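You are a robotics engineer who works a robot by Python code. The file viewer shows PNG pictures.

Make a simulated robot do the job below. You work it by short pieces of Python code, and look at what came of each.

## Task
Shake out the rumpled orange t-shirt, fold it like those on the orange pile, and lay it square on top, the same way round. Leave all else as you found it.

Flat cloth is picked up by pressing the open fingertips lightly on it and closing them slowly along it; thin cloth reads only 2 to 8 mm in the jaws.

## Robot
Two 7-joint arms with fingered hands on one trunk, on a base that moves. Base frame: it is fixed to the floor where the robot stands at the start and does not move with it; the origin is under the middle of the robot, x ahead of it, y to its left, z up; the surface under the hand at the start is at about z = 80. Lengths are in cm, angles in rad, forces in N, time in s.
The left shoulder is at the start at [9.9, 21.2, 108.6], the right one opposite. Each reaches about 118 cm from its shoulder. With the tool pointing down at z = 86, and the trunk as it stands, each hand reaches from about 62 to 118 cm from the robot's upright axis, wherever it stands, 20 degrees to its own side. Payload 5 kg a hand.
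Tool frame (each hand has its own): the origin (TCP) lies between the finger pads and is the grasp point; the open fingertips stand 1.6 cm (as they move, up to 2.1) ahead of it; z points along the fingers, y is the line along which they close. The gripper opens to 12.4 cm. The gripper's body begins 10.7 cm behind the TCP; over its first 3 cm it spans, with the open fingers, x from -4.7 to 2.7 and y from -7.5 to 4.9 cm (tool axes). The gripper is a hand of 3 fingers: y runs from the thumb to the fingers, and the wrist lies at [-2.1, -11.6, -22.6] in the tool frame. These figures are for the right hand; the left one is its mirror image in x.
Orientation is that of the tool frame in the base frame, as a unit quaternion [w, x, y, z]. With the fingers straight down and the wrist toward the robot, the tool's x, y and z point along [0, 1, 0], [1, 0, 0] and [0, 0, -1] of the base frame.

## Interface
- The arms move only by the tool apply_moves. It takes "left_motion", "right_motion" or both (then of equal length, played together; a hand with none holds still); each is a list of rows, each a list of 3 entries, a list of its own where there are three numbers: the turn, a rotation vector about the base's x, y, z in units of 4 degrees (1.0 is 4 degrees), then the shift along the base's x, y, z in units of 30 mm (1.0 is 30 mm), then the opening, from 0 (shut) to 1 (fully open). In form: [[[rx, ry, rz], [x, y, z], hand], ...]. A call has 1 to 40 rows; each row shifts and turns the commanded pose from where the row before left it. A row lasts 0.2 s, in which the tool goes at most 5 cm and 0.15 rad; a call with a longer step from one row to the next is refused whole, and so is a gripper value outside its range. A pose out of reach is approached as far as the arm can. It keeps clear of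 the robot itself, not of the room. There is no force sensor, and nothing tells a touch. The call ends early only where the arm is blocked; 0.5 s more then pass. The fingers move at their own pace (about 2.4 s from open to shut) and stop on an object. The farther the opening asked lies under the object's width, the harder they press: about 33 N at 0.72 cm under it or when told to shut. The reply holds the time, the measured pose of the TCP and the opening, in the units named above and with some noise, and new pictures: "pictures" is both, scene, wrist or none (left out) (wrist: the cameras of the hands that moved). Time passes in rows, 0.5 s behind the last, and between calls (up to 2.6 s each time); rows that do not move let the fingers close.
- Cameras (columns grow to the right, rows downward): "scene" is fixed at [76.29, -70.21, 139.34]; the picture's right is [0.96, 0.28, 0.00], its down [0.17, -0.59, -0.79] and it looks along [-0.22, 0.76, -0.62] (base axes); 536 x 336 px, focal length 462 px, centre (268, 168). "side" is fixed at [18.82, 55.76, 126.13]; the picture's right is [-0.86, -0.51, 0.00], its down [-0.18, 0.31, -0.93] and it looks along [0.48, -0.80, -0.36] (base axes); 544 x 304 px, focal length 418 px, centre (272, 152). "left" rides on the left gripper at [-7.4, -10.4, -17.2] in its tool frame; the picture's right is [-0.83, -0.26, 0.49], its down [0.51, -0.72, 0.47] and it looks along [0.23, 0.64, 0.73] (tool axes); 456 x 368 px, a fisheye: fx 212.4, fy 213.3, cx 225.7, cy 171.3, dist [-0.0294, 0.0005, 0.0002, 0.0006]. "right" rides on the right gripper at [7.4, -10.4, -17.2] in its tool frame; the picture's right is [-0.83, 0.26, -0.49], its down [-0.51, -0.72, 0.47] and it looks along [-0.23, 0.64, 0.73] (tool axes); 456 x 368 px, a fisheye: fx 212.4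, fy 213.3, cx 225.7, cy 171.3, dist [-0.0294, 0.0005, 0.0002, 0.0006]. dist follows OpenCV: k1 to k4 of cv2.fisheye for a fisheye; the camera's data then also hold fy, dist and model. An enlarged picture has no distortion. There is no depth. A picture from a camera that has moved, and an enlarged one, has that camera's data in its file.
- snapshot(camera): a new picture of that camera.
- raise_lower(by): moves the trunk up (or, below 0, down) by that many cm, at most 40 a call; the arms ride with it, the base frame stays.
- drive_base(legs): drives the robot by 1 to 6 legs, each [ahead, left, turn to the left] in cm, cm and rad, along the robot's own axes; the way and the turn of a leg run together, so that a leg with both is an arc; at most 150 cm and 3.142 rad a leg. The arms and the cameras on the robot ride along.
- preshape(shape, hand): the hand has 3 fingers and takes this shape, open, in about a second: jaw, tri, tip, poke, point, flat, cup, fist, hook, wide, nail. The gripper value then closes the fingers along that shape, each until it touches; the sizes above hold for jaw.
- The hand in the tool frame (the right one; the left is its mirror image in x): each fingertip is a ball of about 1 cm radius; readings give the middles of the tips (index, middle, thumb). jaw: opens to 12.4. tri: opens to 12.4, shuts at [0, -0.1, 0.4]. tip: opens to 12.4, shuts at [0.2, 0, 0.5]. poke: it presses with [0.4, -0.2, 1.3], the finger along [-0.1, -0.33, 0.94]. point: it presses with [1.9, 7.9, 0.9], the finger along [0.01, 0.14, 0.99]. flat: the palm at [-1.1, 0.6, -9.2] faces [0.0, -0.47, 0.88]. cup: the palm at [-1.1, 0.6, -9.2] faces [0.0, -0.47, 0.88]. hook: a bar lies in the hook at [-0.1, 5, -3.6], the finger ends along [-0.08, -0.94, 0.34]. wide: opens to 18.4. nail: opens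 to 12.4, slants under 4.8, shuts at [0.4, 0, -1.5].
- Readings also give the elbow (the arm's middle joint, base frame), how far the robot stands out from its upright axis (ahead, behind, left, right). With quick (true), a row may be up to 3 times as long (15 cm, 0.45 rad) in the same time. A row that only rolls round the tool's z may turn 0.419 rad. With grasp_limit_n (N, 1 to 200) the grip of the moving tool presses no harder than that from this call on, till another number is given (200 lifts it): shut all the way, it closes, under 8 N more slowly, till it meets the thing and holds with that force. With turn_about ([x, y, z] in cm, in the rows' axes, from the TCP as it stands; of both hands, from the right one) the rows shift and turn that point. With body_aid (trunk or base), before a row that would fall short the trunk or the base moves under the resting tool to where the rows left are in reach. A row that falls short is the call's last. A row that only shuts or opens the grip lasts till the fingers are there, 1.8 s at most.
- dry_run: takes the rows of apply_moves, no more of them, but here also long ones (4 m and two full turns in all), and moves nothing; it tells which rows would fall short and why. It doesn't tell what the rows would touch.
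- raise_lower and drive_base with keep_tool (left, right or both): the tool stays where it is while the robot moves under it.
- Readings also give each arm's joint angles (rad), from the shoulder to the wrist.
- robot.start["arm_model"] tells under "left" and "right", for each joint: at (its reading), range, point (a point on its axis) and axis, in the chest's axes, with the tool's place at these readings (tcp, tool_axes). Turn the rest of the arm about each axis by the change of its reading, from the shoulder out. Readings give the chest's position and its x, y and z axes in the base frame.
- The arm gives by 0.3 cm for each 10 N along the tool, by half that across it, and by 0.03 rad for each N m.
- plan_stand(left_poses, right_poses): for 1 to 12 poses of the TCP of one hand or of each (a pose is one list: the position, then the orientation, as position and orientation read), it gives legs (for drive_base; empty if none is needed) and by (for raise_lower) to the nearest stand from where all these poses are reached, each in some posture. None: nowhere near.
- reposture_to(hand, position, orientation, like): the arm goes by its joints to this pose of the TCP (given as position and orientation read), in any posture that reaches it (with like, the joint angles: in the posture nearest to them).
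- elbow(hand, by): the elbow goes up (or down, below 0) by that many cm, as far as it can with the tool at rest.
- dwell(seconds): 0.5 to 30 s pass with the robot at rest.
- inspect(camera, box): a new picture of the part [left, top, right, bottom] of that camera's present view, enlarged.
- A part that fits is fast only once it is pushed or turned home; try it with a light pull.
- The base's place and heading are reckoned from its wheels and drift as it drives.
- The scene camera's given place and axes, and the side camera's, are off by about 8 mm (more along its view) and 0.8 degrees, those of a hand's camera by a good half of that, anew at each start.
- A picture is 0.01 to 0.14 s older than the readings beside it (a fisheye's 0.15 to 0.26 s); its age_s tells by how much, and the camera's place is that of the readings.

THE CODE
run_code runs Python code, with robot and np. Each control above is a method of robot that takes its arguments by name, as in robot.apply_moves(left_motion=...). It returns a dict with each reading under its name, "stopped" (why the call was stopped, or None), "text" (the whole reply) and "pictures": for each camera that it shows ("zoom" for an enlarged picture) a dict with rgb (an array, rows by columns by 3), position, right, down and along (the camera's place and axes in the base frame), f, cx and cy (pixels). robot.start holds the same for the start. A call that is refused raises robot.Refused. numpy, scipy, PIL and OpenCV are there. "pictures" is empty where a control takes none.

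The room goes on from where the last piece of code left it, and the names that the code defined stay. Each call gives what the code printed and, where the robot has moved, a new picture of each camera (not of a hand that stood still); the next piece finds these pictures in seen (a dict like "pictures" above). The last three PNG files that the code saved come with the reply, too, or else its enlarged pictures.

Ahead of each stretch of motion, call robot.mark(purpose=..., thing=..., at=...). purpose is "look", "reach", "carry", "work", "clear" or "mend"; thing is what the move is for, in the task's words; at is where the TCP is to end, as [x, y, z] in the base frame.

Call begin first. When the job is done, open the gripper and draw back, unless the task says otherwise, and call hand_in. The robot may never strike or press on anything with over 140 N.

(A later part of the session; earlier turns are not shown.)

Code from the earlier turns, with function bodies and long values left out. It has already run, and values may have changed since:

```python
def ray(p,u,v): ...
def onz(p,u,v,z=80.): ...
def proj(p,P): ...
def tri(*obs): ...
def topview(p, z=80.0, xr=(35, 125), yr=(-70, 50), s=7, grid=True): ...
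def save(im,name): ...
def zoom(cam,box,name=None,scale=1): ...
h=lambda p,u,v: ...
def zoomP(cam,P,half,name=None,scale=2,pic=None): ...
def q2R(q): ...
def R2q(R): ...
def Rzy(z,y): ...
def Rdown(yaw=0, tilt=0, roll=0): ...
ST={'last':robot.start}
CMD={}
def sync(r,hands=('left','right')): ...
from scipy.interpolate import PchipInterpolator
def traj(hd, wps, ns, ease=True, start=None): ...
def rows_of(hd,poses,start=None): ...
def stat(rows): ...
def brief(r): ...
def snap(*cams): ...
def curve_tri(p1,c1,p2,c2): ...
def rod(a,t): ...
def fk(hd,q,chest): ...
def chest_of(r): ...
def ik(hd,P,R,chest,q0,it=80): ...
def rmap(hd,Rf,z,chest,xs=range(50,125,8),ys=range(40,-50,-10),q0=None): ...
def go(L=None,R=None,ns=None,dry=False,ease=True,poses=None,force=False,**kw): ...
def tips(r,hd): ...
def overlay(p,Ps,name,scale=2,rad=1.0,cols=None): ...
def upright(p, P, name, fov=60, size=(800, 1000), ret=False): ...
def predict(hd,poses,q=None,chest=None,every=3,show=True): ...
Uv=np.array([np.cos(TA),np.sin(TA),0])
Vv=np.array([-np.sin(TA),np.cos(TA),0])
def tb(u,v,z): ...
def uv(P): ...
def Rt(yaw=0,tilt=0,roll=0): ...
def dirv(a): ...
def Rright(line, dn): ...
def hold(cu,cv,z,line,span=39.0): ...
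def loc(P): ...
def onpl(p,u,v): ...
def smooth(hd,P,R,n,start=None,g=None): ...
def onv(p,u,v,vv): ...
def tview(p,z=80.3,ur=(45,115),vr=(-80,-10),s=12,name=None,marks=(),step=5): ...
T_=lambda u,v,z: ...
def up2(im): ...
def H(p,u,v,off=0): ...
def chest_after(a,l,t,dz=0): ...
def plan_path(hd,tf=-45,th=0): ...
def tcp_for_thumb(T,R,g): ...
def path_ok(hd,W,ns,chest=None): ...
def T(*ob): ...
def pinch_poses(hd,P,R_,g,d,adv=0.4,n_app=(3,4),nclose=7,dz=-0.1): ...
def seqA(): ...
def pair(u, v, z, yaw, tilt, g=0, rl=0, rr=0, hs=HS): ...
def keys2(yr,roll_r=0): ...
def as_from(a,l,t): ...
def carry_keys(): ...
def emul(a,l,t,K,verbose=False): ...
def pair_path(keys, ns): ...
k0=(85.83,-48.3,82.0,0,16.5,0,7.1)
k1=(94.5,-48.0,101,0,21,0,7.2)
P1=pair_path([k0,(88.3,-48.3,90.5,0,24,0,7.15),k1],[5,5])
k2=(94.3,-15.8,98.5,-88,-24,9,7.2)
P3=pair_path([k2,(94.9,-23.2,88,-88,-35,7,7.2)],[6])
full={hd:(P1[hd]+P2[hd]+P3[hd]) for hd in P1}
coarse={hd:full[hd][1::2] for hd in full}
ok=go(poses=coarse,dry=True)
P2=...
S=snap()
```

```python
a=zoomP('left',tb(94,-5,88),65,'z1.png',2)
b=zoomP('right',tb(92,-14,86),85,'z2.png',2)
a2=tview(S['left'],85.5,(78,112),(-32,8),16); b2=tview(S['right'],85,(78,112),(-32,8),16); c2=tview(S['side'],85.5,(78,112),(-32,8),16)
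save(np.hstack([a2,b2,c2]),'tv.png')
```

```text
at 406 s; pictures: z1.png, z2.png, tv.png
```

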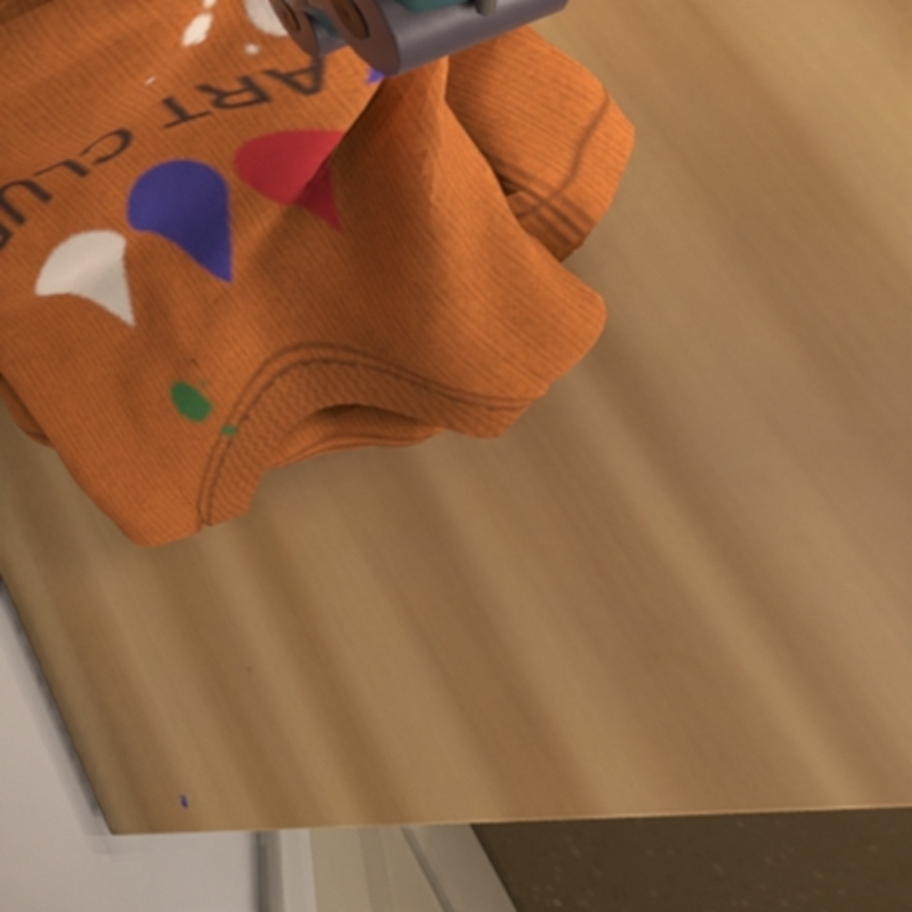

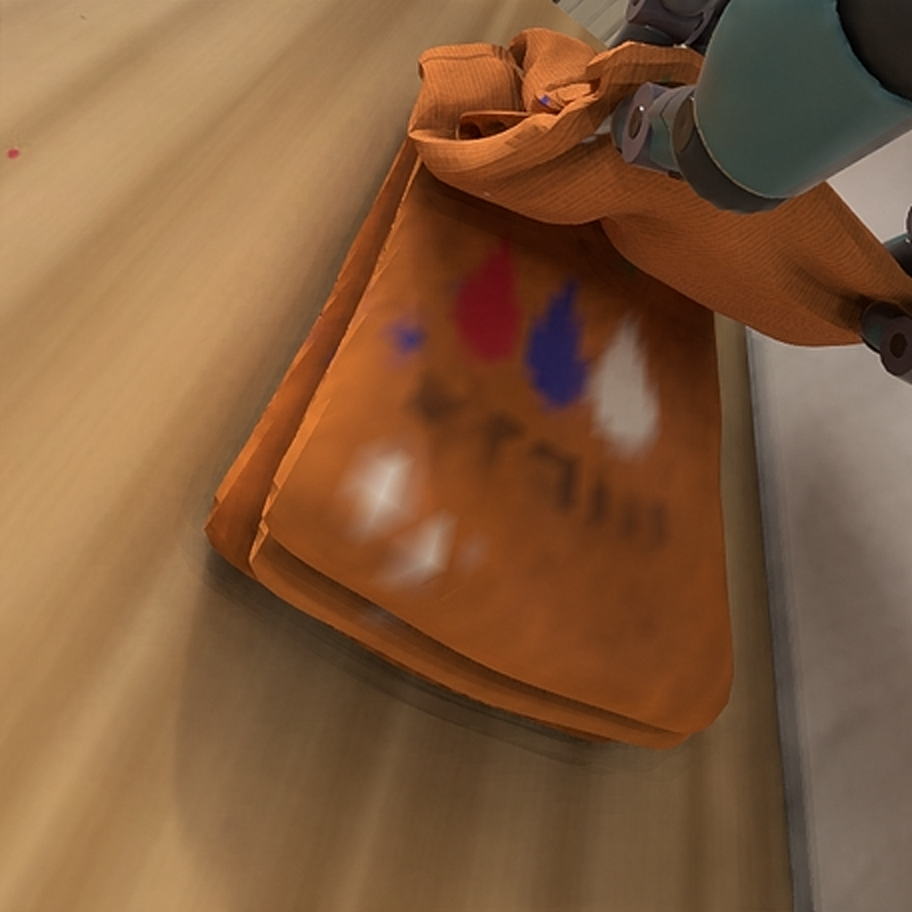

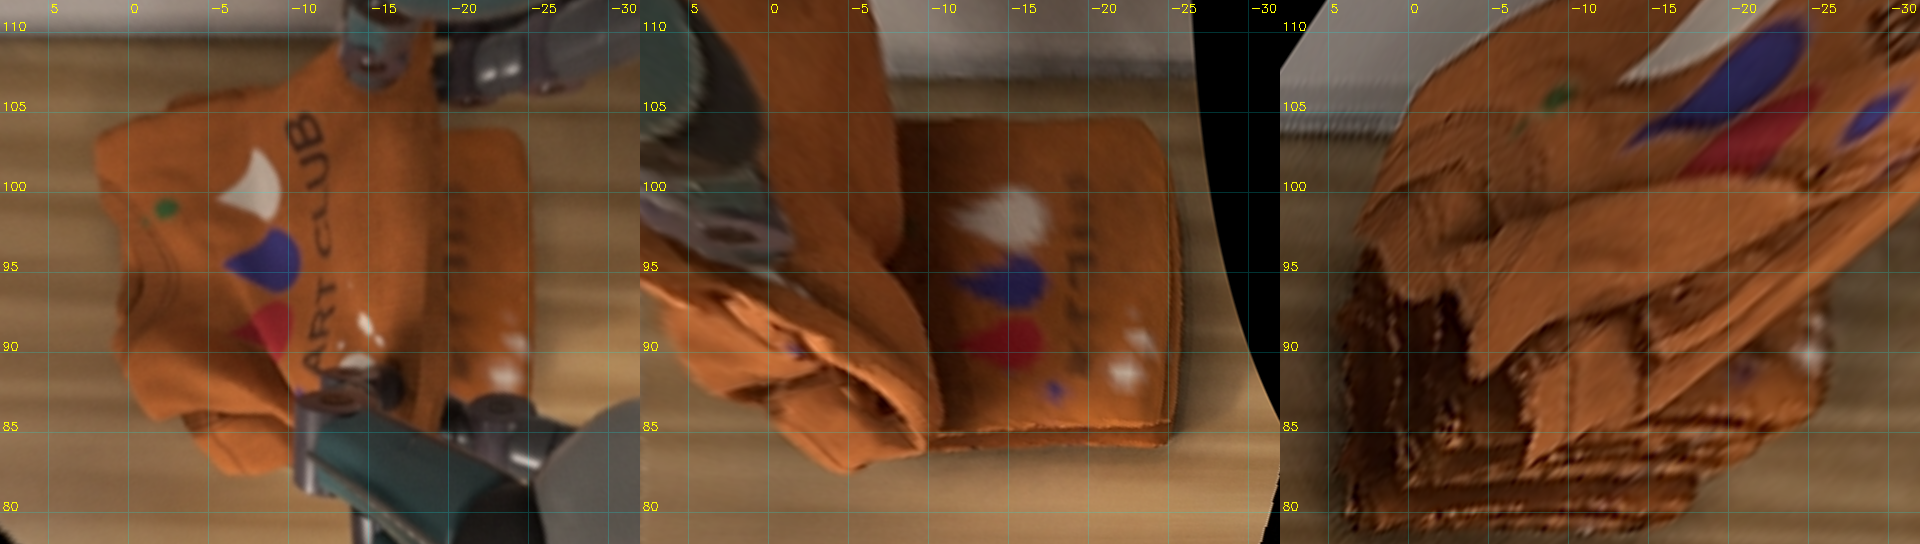

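```python
k3=(94.9,-23.4,88.4,-89,-44,6,7.3)
P3=pair_path([k2,(94.7,-21.2,93.3,-88.5,-35,8,7.25),k3],[4,5])
if go(poses=P3,dry=True):
    r=go(poses=P3,grasp_limit_n=18)
    S=snap()
    zs=zoomP('side',tb(94,-14,87),80,'z1.png',2)
    a=zoomP('left',tb(94,-12,88),95,'z2.png',2)
    a2=tview(S['left'],87.5,(78,112),(-32,8),16); b2=tview(S['right'],86.5,(78,112),(-32,8),16)
    save(np.hstack([a2,b2]),'tv.png')
```

```text
{'left': (9, 2.52, 0.063), 'right': (9, 2.49, 0.063)}
every row is in reach
{'left': (9, 2.52, 0.063), 'right': (9, 2.49, 0.063)}
t 408.3 stopped None
  left [104.06 -12.75  88.34] z [-0.01  0.7  -0.72] y [ 0.16 -0.71 -0.69] gap 0.77 q [ 1.92  0.38 -1.49  0.93  1.29 -1.52 -0.78] elb [ 67.88   4.37 115.79]
  right [ 89.58 -14.48  88.55] z [-0.    0.7  -0.72] y [-0.16  0.71  0.69] gap 0.66 q [ 1.49  0.26 -1.07  1.12  2.3  -1.09 -1.57] elb [ 55.34 -60.86  98.01]
at 409 s; pictures: scene, right, left, side, z1.png, z2.png, tv.png
```

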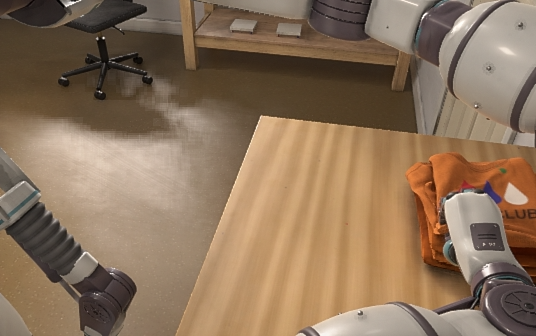

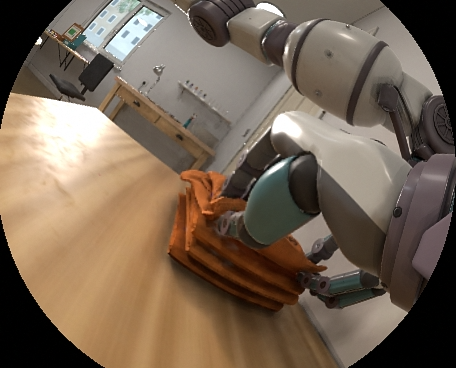

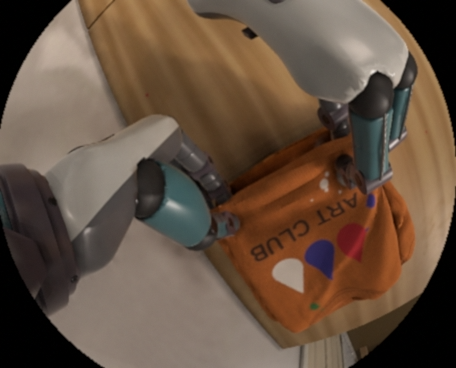

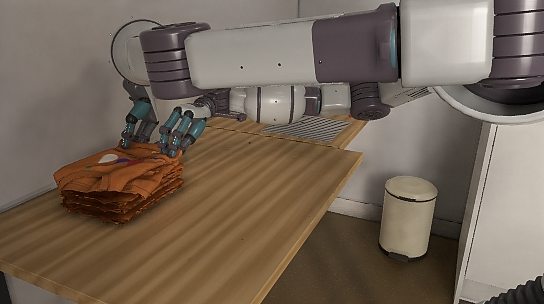

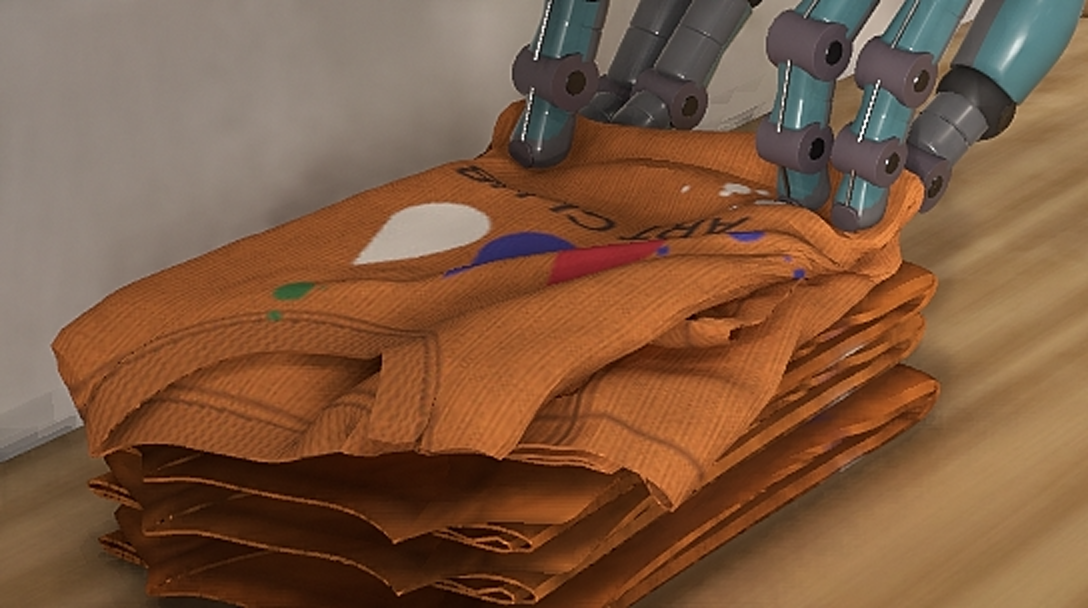

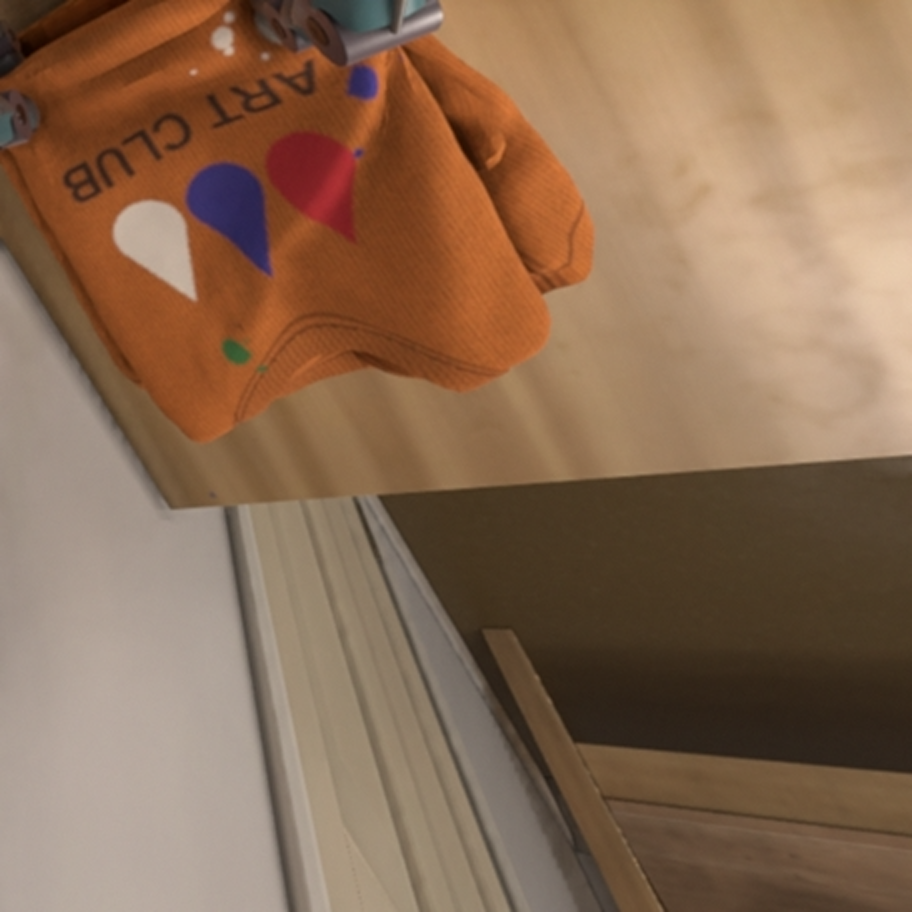

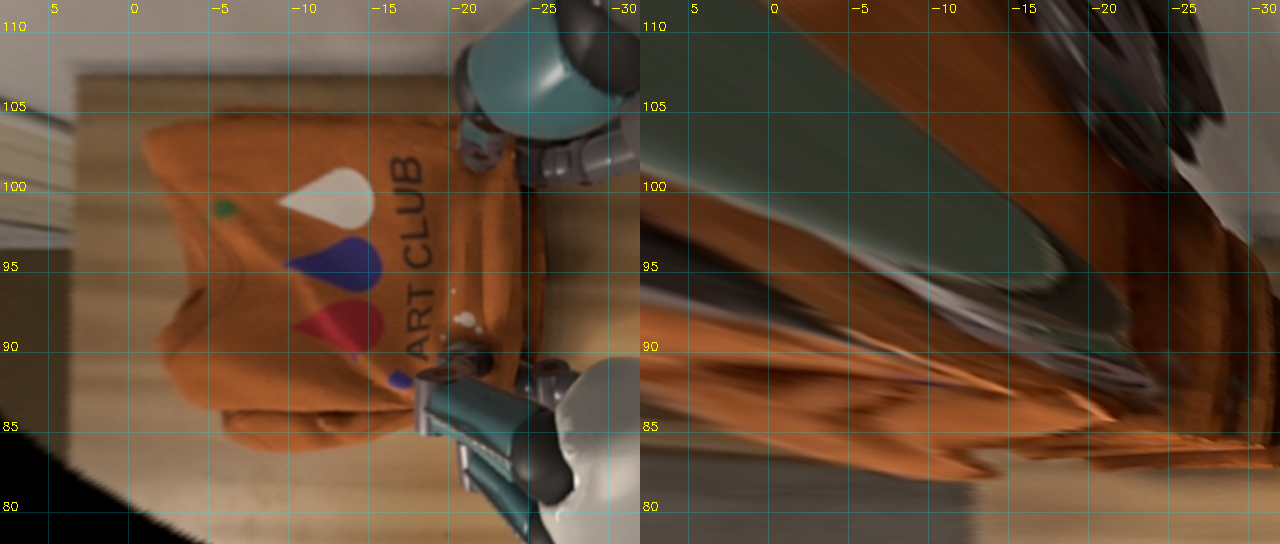

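```python
Lp=CMD['left'][0].copy(); Rp=CMD['right'][0].copy()
def off(P,du,dv,dz): return P+du*Uv+dv*Vv+np.array([0,0,dz])
robot.mark(purpose='clear',thing='let go of the orange t-shirt on the pile',at=[float(x) for x in off(Lp,-1,-9,6)])
Lw=[(off(Lp,0,-0.3,0.1),None,0.24),(off(Lp,0,-0.6,0.1),None,0.3),(off(Lp,0,-5.5,1.0),None,0.32),(off(Lp,-1,-9,6),Rt(-89,-34,6),0.32)]
Rw=[(off(Rp,0,-0.3,0.1),None,0.24),(off(Rp,0,-0.6,0.1),None,0.3),(off(Rp,0,-5.5,1.0),None,0.32),(off(Rp,-3,-10,6),Rt(91,34,-6),0.32)]
ns_=[5,2,5,5]
if go(L=Lw,R=Rw,ns=ns_,dry=True):
    r=go(L=Lw,R=Rw,ns=ns_,grasp_limit_n=12)
    S=snap()
    zs=zoomP('side',tb(94,-14,86),75,'z1.png',2)
    a=zoomP('left',tb(94,-13,87),62,None); b=zoomP('right',tb(92,-15,86),62,None)
    save(np.hstack([up2(a['rgb']),up2(b['rgb'])]),'hands.png')
    a2=tview(S['left'],87.5,(78,112),(-32,8),16); c2=tview(S['scene'],87.5,(78,112),(-32,8),16)
    save(np.hstack([a2,c2]),'tv.png')
```

```text
{'left': (17, 1.66, 0.035), 'right': (17, 1.98, 0.035)}
every row is in reach
{'left': (17, 1.66, 0.035), 'right': (17, 1.98, 0.035)}
t 414.3 stopped None
  left [104.03 -21.64  94.22] z [ 0.02  0.57 -0.82] y [ 0.16 -0.82 -0.56] gap 3.96 q [ 1.97  0.33 -1.43  0.95  1.39 -1.5  -0.73] elb [ 68.19   1.73 118.11]
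  right [ 87.66 -24.73  94.34] z [ 0.02  0.56 -0.83] y [-0.16  0.82  0.55] gap 3.76 q [ 1.6   0.48 -1.13  1.35  2.25 -1.08 -1.37] elb [ 54.21 -70.76 103.9 ]
at 414 s; pictures: scene, right, left, side, z1.png, hands.png, tv.png
```

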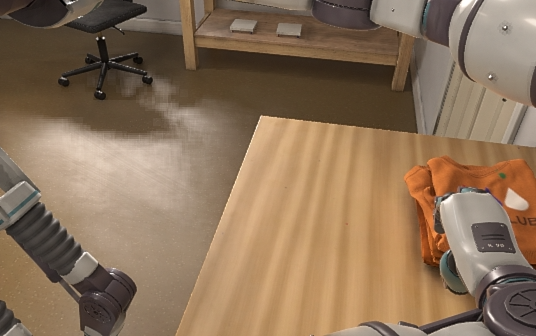

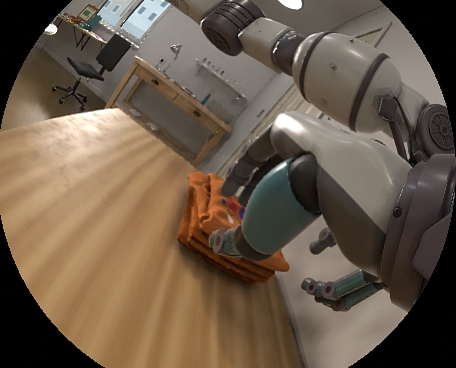

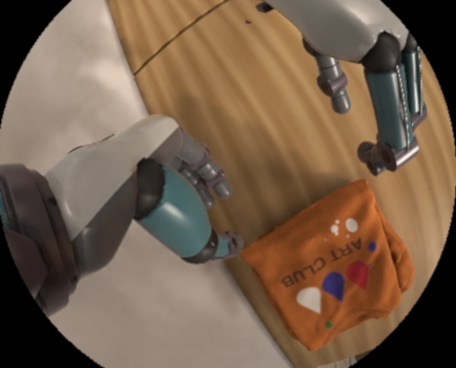

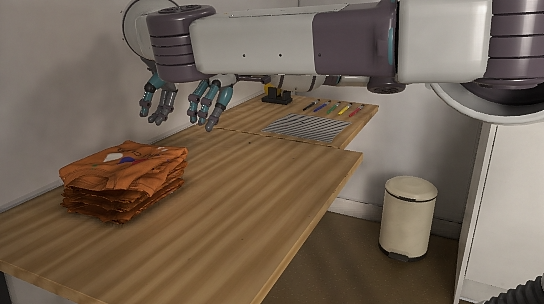

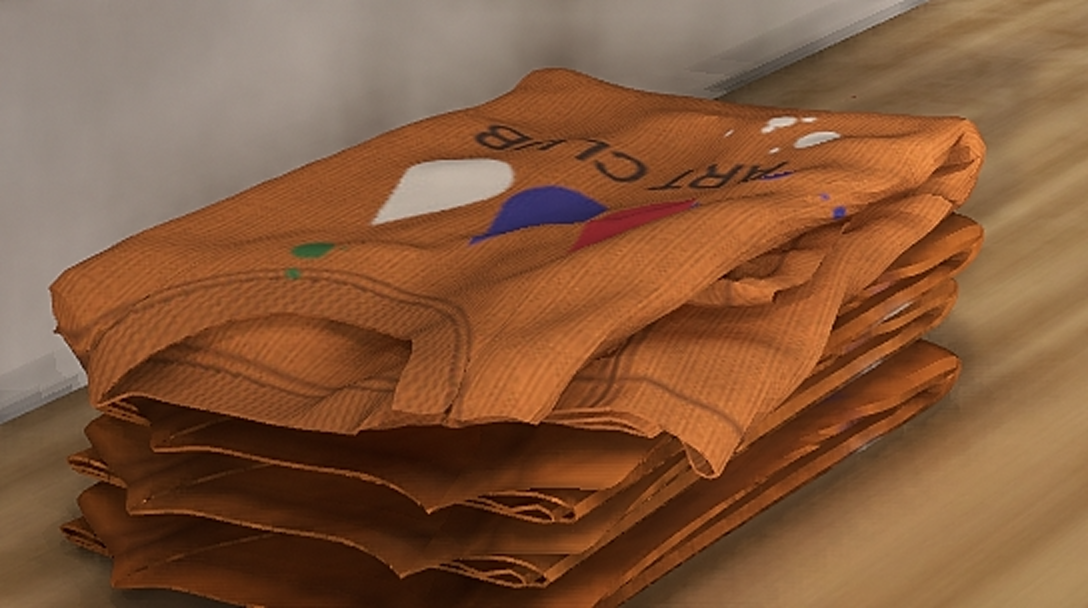

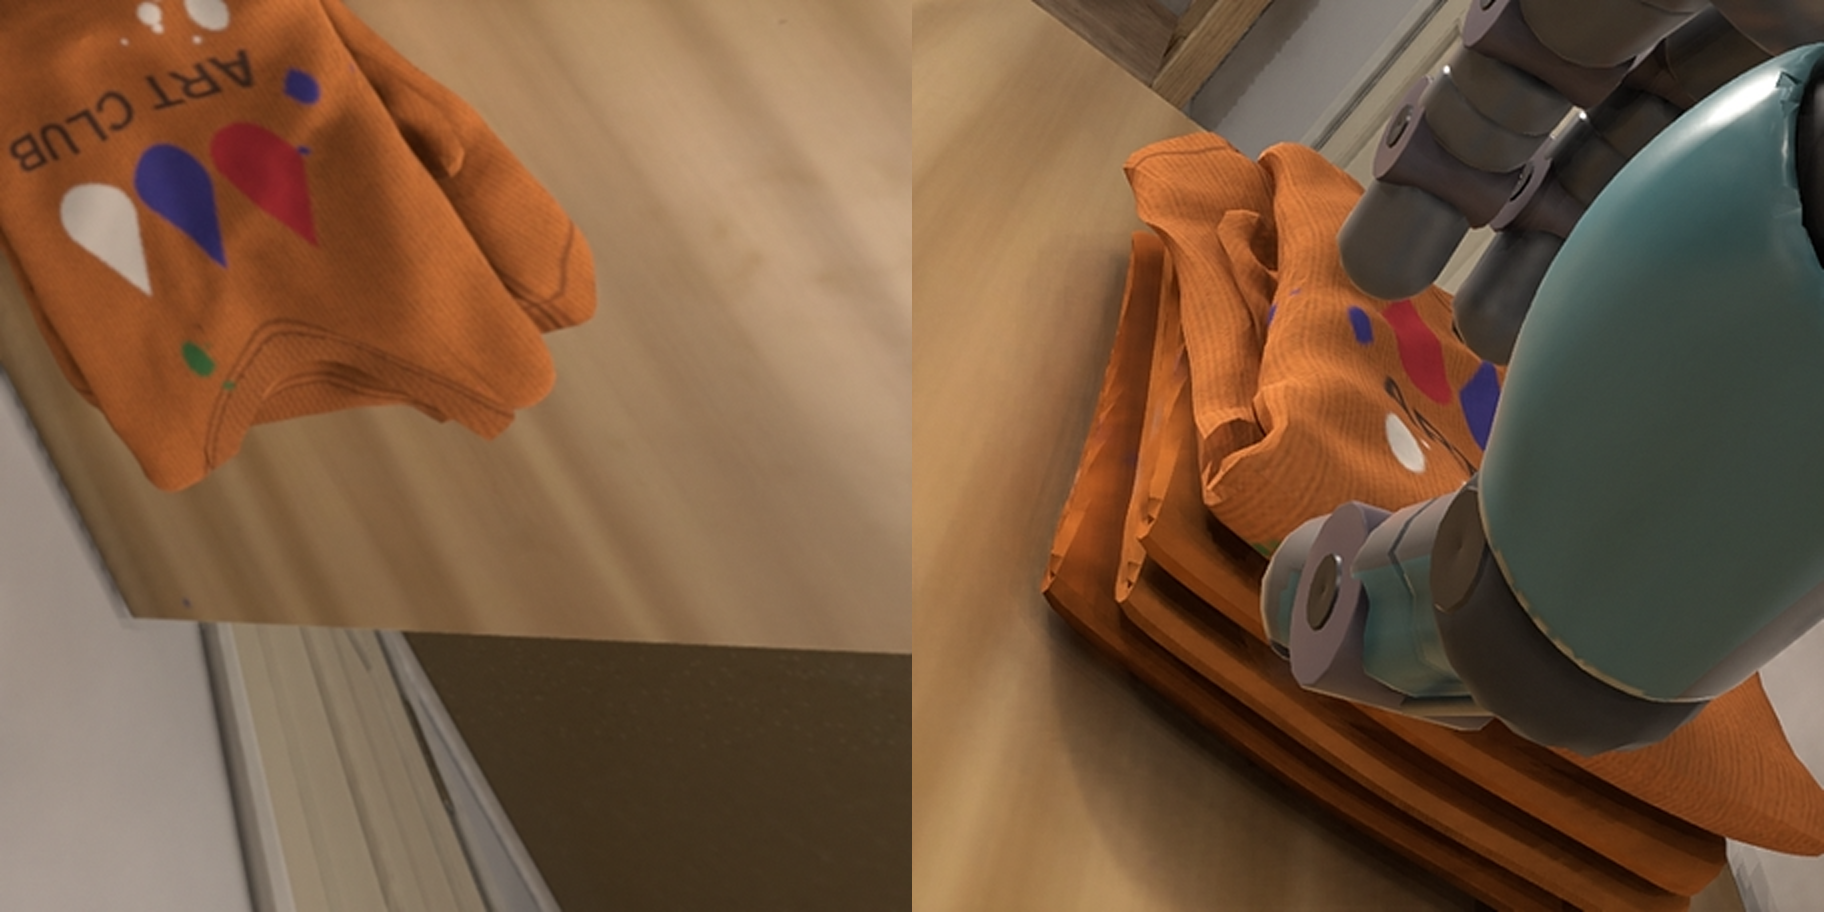

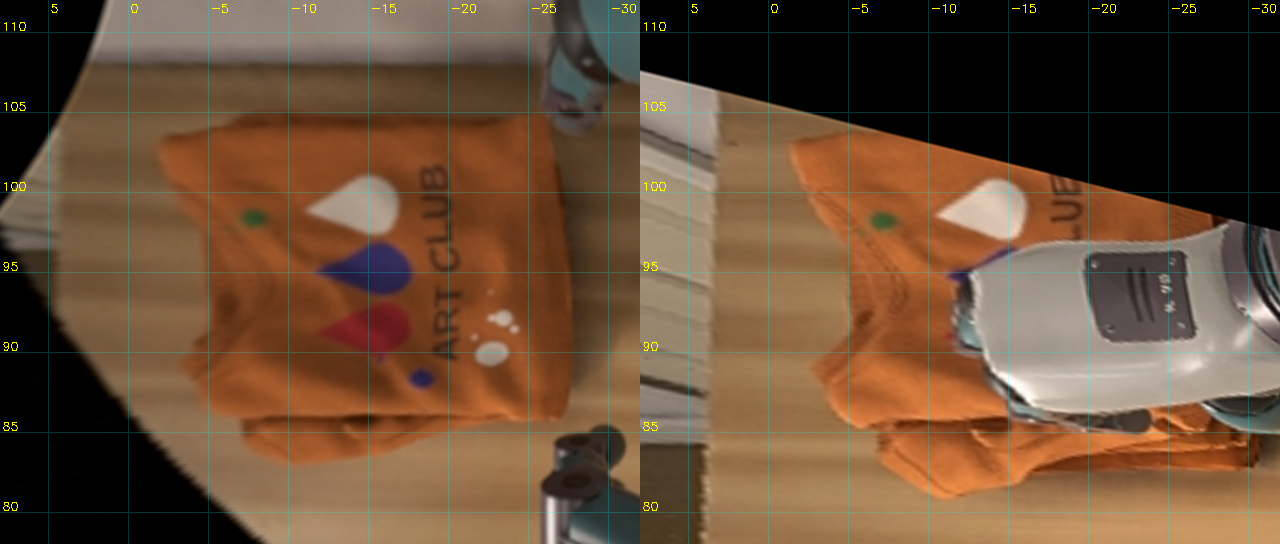

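```python
ps = {c: robot.snapshot(camera=c)['pictures'][c] for c in ('scene','side')}
from PIL import Image
a = zoomP('scene', tb(93,-15,86), 70, 'a.png', 1) if False else None
Image.fromarray(ps['scene']['rgb']).resize((1072,672), Image.LANCZOS).save('scene_now.png')
Image.fromarray(ps['side']['rgb']).resize((1088,608), Image.LANCZOS).save('side_now.png')
print(CMD)
```

```text
{'left': [array([103.98, -21.7 ,  94.4 ]), Rotation.from_matrix(array([[ 0.99,  0.16,  0.02],
                            [ 0.12, -0.82,  0.57],
                            [ 0.1 , -0.56, -0.82]])), 0.32], 'right': [array([ 87.6 , -24.65,  94.4 ]), Rotation.from_matrix(array([[-0.99, -0.16,  0.02],
                            [-0.12,  0.82,  0.57],
                            [-0.1 ,  0.56, -0.82]])), 0.32]}
at 414 s; pictures: scene_now.png, side_now.png
```

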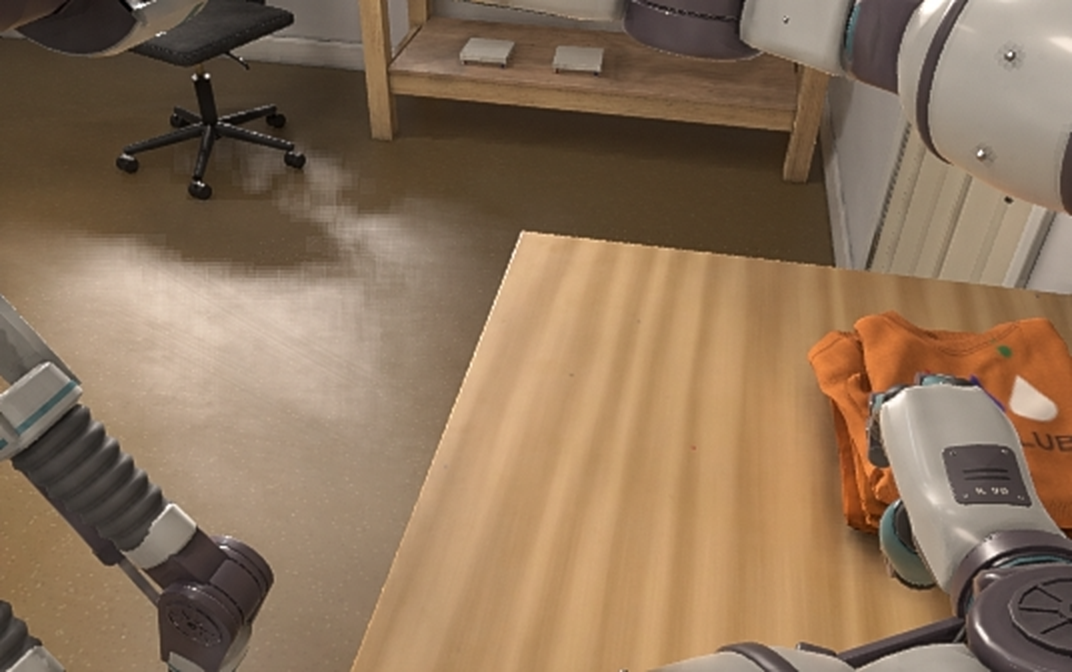

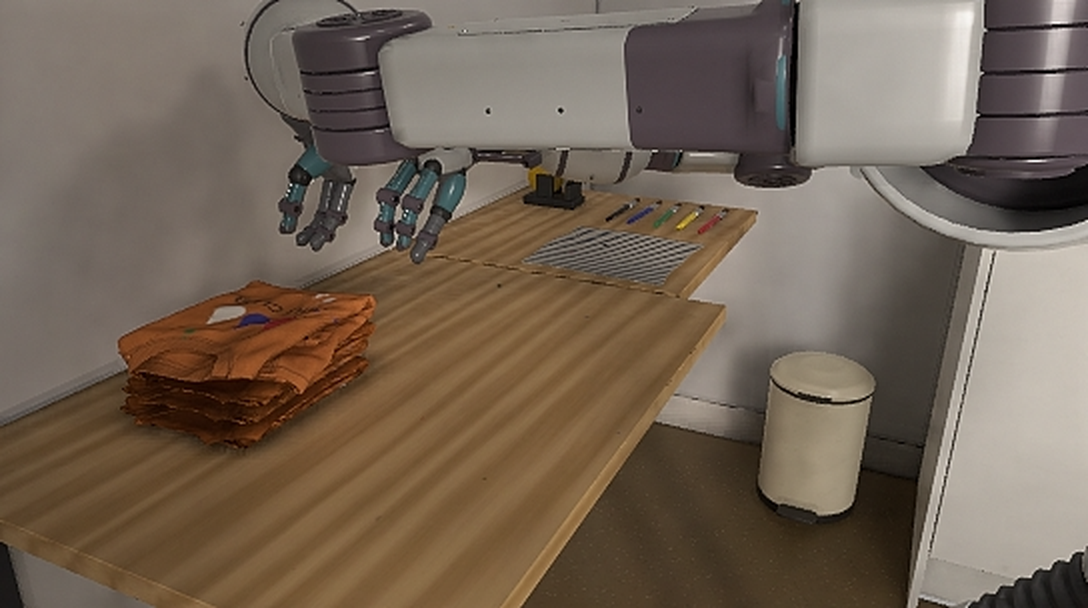

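```python
z1=zoomP('side', tb(93,-12,85), 85, 'z_side.png', 2)
z2=zoomP('scene', tb(92,-13,86), 75, 'z_scene.png', 2)
pr=snap('left','right')
im=np.hstack([pr['left']['rgb'],pr['right']['rgb']])
Image.fromarray(im).resize((im.shape[1]*2,im.shape[0]*2),Image.LANCZOS).save('wr.png')
```

```text
at 414 s; pictures: z_side.png, z_scene.png, wr.png
```

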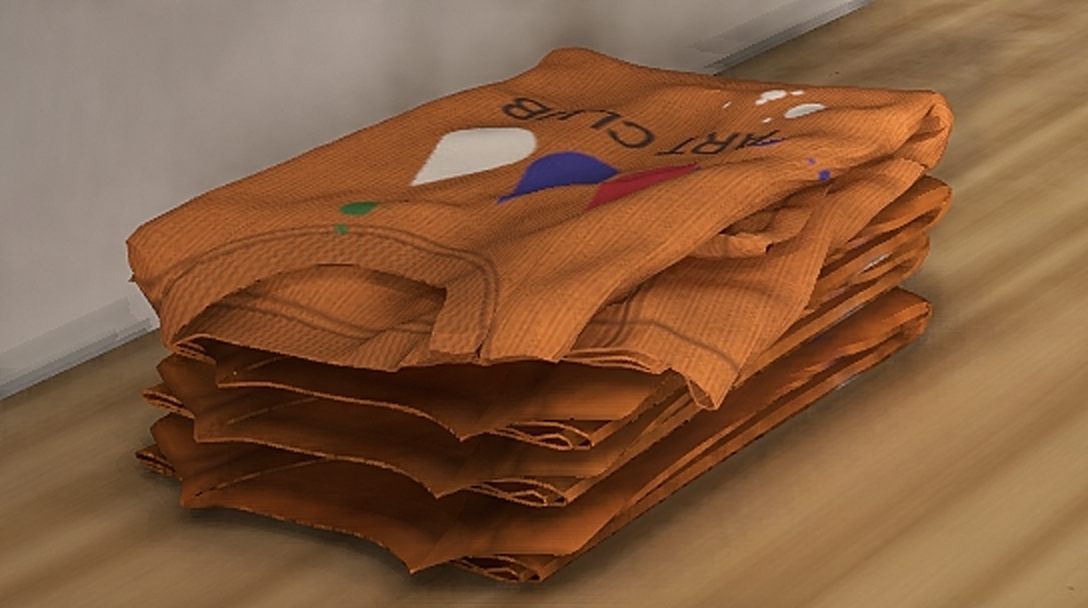

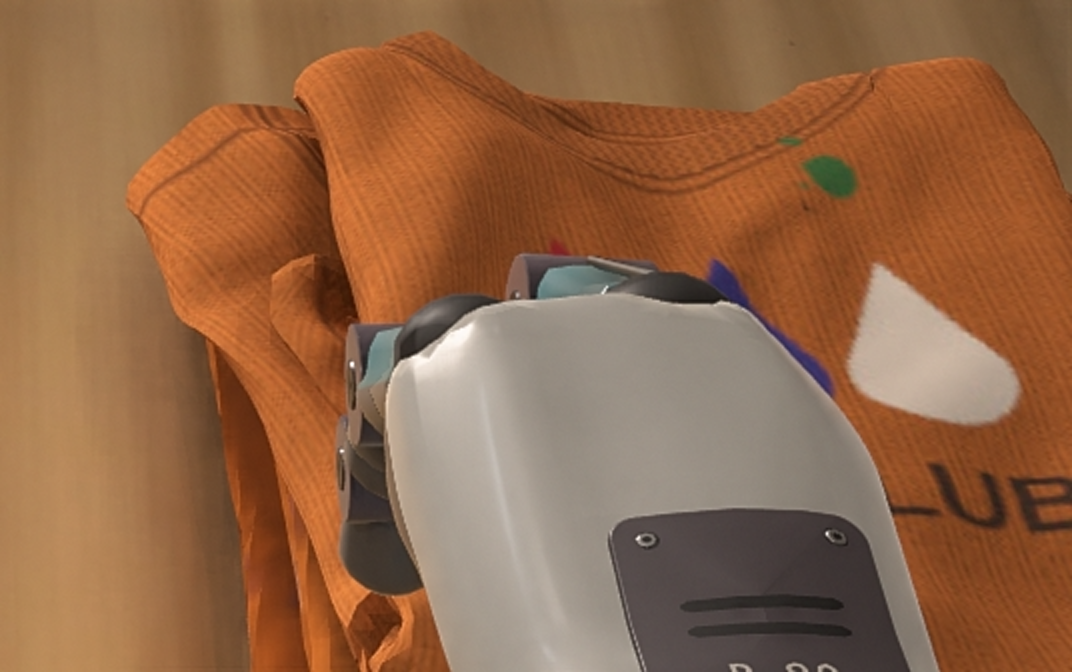

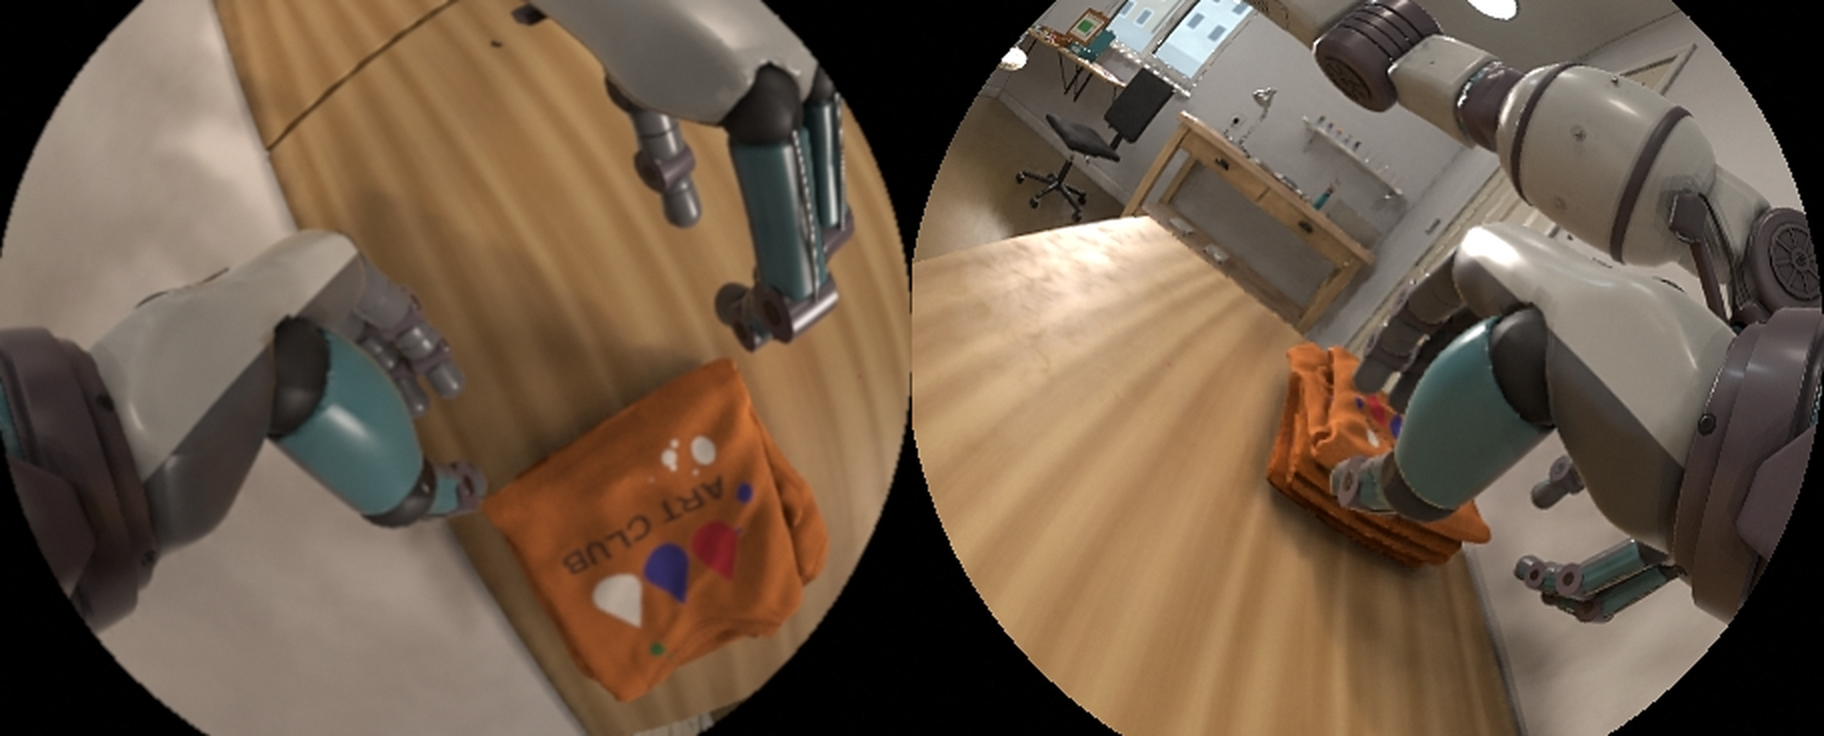

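```python
pairs={'near shoulder':((558,358),(297,85)),'hem corner':((712,408),(130,200)),'near collar peak':((480,362),(410,33)),'far collar peak':((168,335),(873,70)),'far shoulder':((128,243),(985,62)),'hem inner':((682,372),(213,105)),'neck front':((345,262),(665,140))}
for k,(a,b) in pairs.items(): print(k,T(H(z1,*a),H(z2,*b)))
# pile corners from the side camera by height
for k,(a,zs) in {'pile1 hem corner':((540,578),(80.3,80.8)),'pile2 hem corner':((560,503),(82,82.6)),'pile3 hem corner':((588,448),(83.6,84.2)),'pile1 near peak':((412,572),(80.3,81)),'pile3 near peak':((462,440),(84,84.8)),'pile3 far peak':((218,385),(84,84.8)),'pile1 fold near':((930,310),(81,)),'pile3 fold near':((950,195),(84.3,)),'mine fold near':((948,110),(87,88)),'mine fold far':((565,48),(87,88))}.items():
    print(k,[np.round(uv(onz(*H(z1,*a),z)),1) for z in zs])
tview(pr['left'],z=87,ur=(76,112),vr=(-34,4),s=20,name='tv.png')
```

```text
near shoulder (array([85.7, -5.3, 87.3]), [0.2, 0.2])
hem corner (array([81.8, -8. , 85. ]), [0.26, 0.26])
near collar peak (array([88.1, -3.8, 87.7]), [0.38, 0.38])
far collar peak (array([100.3,  -2. ,  86.9]), [0.22, 0.22])
far shoulder (array([102.6,  -3.2,  89. ]), [0.38, 0.38])
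hem inner (array([82.9, -7.1, 87. ]), [0.55, 0.55])
neck front (array([95.1, -6.1, 88.1]), [0.97, 0.97])
pile1 hem corner [array([85.8, -3.1, 80.3]), array([85.1, -2.5, 80.8])]
pile2 hem corner [array([86.4, -5. , 82. ]), array([85.6, -4.2, 82.6])]
pile3 hem corner [array([86. , -6.2, 83.6]), array([85.2, -5.4, 84.2])]
pile1 near peak [array([89.9, -1.6, 80.3]), array([88.9, -0.8, 81. ])]
pile3 near peak [array([89.7, -4.3, 84. ]), array([88.5, -3.2, 84.8])]
pile3 far peak [array([100.5,  -3.8,  84. ]), array([99.1, -2.7, 84.8])]
pile1 fold near [array([ 85.7, -24.6,  81. ])]
pile3 fold near [array([ 87.2, -28.4,  84.3])]
mine fold near [array([ 88.6, -30.6,  87. ]), array([ 87. , -28.5,  88. ])]
mine fold far [array([108.5, -29.8,  87. ]), array([106.4, -27.7,  88. ])]
at 414 s; pictures: tv.png
```

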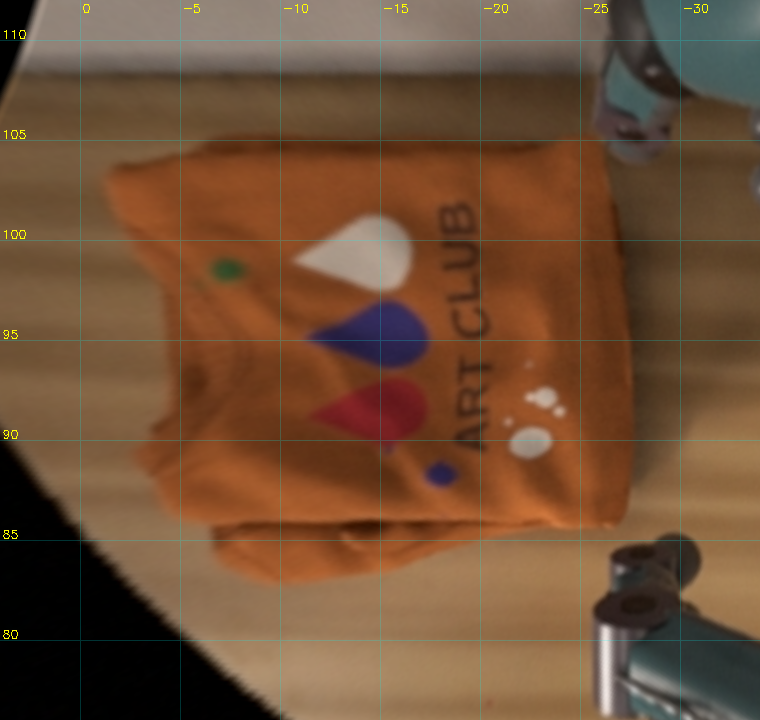

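```python
r=ST['last']
print(r['text'])
print('tips R',np.round([uv(t) for t in tips(r,'right')],1))
WL=[(tb(99,-22,102),Rt(-86,-24,5),0.55),(tb(92,0,106),Rt(-70,-8,2),0.85),(tb(82,14,107),Rt(-55,0,0),1.0)]
WR=[(tb(80.5,-31,94.5),Rt(88,28,-5),0.32),(tb(77.5,-20,91),Rt(82,12,-2),0.32),(tb(77.5,-12,85.6),Rt(78,0,0),0.32)]
ns=[5,7,6]
eL,mL,oL=path_ok('left',WL,ns); eR,mR,oR=path_ok('right',WR,ns)
print(eL,np.round(mL,2)); print(eR,np.round(mR,2))
def dense(pts,tcp):
    P=list(pts)+[tcp]; out=[]
    for a,b in zip(P[:-1],P[1:]): out+= [a+(b-a)*t for t in np.linspace(0,1,8)]
    return np.array(out)
tL=traj('left',WL,ns); tR=traj('right',WR,ns)
for i in range(0,len(tL),2):
    A=dense(oL[i][2][3:],tL[i][0]); B=dense(oR[i][2][3:],tR[i][0])
    print(i,'gap',np.round(np.linalg.norm(A[:,None]-B[None],axis=2).min(),1),'L elb',np.round(uv(oL[i][2][3])),'L wr',np.round(uv(oL[i][2][5])),'R elb',np.round(oR[i][2][3]),'R wr',np.round(uv(oR[i][2][5])))
print('side px of L', np.round(proj(ps['side'],dense(oL[-1][2][3:],tL[-1][0])[::4])), 'pile',np.round(proj(ps['side'],tb(85,-10,86))))
go(L=WL,R=WR,ns=ns,dry=True)
```

```text
t: 414.3
left_position: [104.03, -21.64, 94.22]
left_orientation: [-0.294, 0.952, 0.072, 0.035]
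left_finger_gap: 3.96
left_shape: jaw
left_fingertips: [[-0.88, 2.88, 0.43], [1.6, 2.87, 0.55], [-0.08, -3.0, 0.39]]
left_joint angles: [1.974, 0.326, -1.428, 0.951, 1.386, -1.499, -0.73]
left_elbow: [68.19, 1.73, 118.11]
right_position: [87.66, -24.73, 94.34]
right_orientation: [0.032, -0.074, 0.953, 0.293]
right_finger_gap: 3.76
right_shape: jaw
right_fingertips: [[0.92, 2.82, 0.48], [-1.61, 2.91, 0.51], [-0.04, -2.97, 0.45]]
right_joint angles: [1.604, 0.483, -1.131, 1.353, 2.255, -1.082, -1.372]
right_elbow: [54.21, -70.76, 103.9]
left joints allow a turn about the tool's z of: [0.524, -1.396]
right joints allow a turn about the tool's z of: [0.873, -1.92]
trunk travel left (down, up): [-41.6, 14.7]
robot x, y, heading: [11.02, -25.74, -0.113]
stands out: [98.1, 26.5, 41.8, 50.1]
chest position: [17.01, -25.96, 123.04]
chest axes: [[0.8732, -0.0939, -0.4782], [0.1069, 0.9943, 0.0], [0.4755, -0.0511, 0.8782]]
tips R [[ 83.6 -31.   95.4]
 [ 86.1 -30.9  95.7]
 [ 84.9 -35.8  92.3]]
0.0012215559262997928 [0.97 0.76 1.16 0.79 0.93 0.48 2.28]
0.001983429065717334 [1.06 0.56 0.9  0.84 0.63 0.95 1.66]
0 gap 16.9 L elb [ 68.  -4. 118.] L wr [101. -34. 120.] R elb [ 54. -71. 104.] R wr [ 85. -55. 107.]
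2 gap 19.0 L elb [ 67.   2. 119.] L wr [100. -28. 124.] R elb [ 53. -72. 105.] R wr [ 83. -54. 108.]
4 gap 21.9 L elb [ 66.   8. 120.] L wr [ 99. -21. 127.] R elb [ 53. -73. 106.] R wr [ 81. -52. 109.]
6 gap 24.0 L elb [ 63.  14. 120.] L wr [ 97. -13. 129.] R elb [ 54. -73. 108.] R wr [ 79. -48. 110.]
8 gap 26.2 L elb [ 59.  21. 119.] L wr [ 95.  -4. 130.] R elb [ 56. -71. 109.] R wr [ 78. -43. 111.]
10 gap 28.1 L elb [ 55.  26. 119.] L wr [ 92.   4. 130.] R elb [ 58. -69. 111.] R wr [ 77. -38. 111.]
12 gap 29.7 L elb [ 50.  31. 119.] L wr [ 88.  12. 130.] R elb [ 60. -65. 113.] R wr [ 77. -34. 110.]
14 gap 31.4 L elb [ 43.  35. 120.] L wr [ 83.  19. 130.] R elb [ 62. -61. 113.] R wr [ 77. -29. 109.]
16 gap 32.9 L elb [ 37.  38. 122.] L wr [ 78.  24. 130.] R elb [ 63. -58. 114.] R wr [ 77. -25. 108.]
side px of L [[191.  88.]
 [ 77.  45.]
 [ 14.  20.]
 [-41. -24.]
 [-65. -43.]
 [-49. -17.]
 [-38.   1.]
 [ 10.  81.]] pile [145. 187.]
{'left': (18, 3.76, 0.055), 'right': (18, 2.11, 0.044)}
every row is in reach
at 414 s; pictures: scene, side
```

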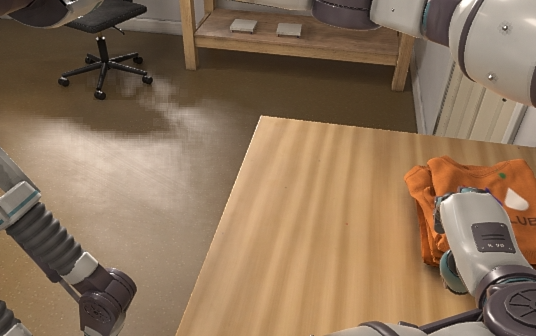

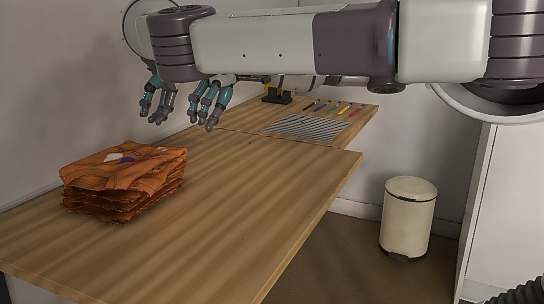

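```python
WL=[(tb(99.5,-23,101.5),Rt(-86,-24,5),0.55),(tb(94,-5,106),Rt(-74,-10,2),0.85),(tb(86,6,107),Rt(-62,0,0),1.0)]
WR=[(tb(80.5,-31,94.3),Rt(94,27,-5),0.32),(tb(77.8,-20,90.5),Rt(100,11,-2),0.32),(tb(78.3,-12,85.2),Rt(104,0,0),0.32)]
ns=[5,6,5]
eL,mL,oL=path_ok('left',WL,ns); eR,mR,oR=path_ok('right',WR,ns)
print(eL,np.round(mL,2),np.round(oL[-1][2][3])); print(eR,np.round(mR,2),np.round(oR[-1][2][3]))
assert eR<0.05 and eL<0.05 and mR.min()>0.1
robot.mark(purpose='reach',thing='jutting hem corner of the folded orange t-shirt on the pile',at=[float(x) for x in WR[-1][0]])
r=go(L=WL,R=WR,ns=ns)
print('tips R',np.round([uv(t) for t in tips(r,'right')],1))
z1=zoomP('side', tb(90,-12,86), 85, 'z_side.png', 2)
z2=zoomP('scene', tb(88,-13,86), 85, 'z_scene.png', 2)
pr=snap('left','right')
tview(pr['left'],z=87,ur=(72,112),vr=(-34,4),s=20,name='tv.png')
```

```text
0.0013681028406798247 [0.98 0.75 1.16 0.84 0.98 0.49 2.28] [ 39.  39. 120.]
0.001906560360476697 [1.13 0.48 1.02 0.98 0.62 0.92 1.65] [ 63. -52. 111.]
{'left': (16, 3.6, 0.054), 'right': (16, 2.53, 0.049)}
t 418.0 stopped None
  left [ 84.94  15.05 106.77] z [ 0.  0. -1.] y [ 0.56 -0.83  0.  ] gap 11.16 q [ 1.76  1.35 -1.05  1.67  1.88 -1.25 -0.59] elb [ 39.32  39.38 119.89]
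  right [79.22 -3.94 85.32] z [-0. -0. -1.] y [-0.34  0.94 -0.  ] gap 3.76 q [ 1.83  0.07 -1.54  1.3   1.85 -1.09 -0.94] elb [ 63.14 -51.85 111.35]
tips R [[ 76.8  -9.6  84.8]
 [ 79.2  -8.8  84.8]
 [ 79.2 -14.9  84.9]]
at 418 s; pictures: scene, right, left, side, z_side.png, z_scene.png, tv.png
```

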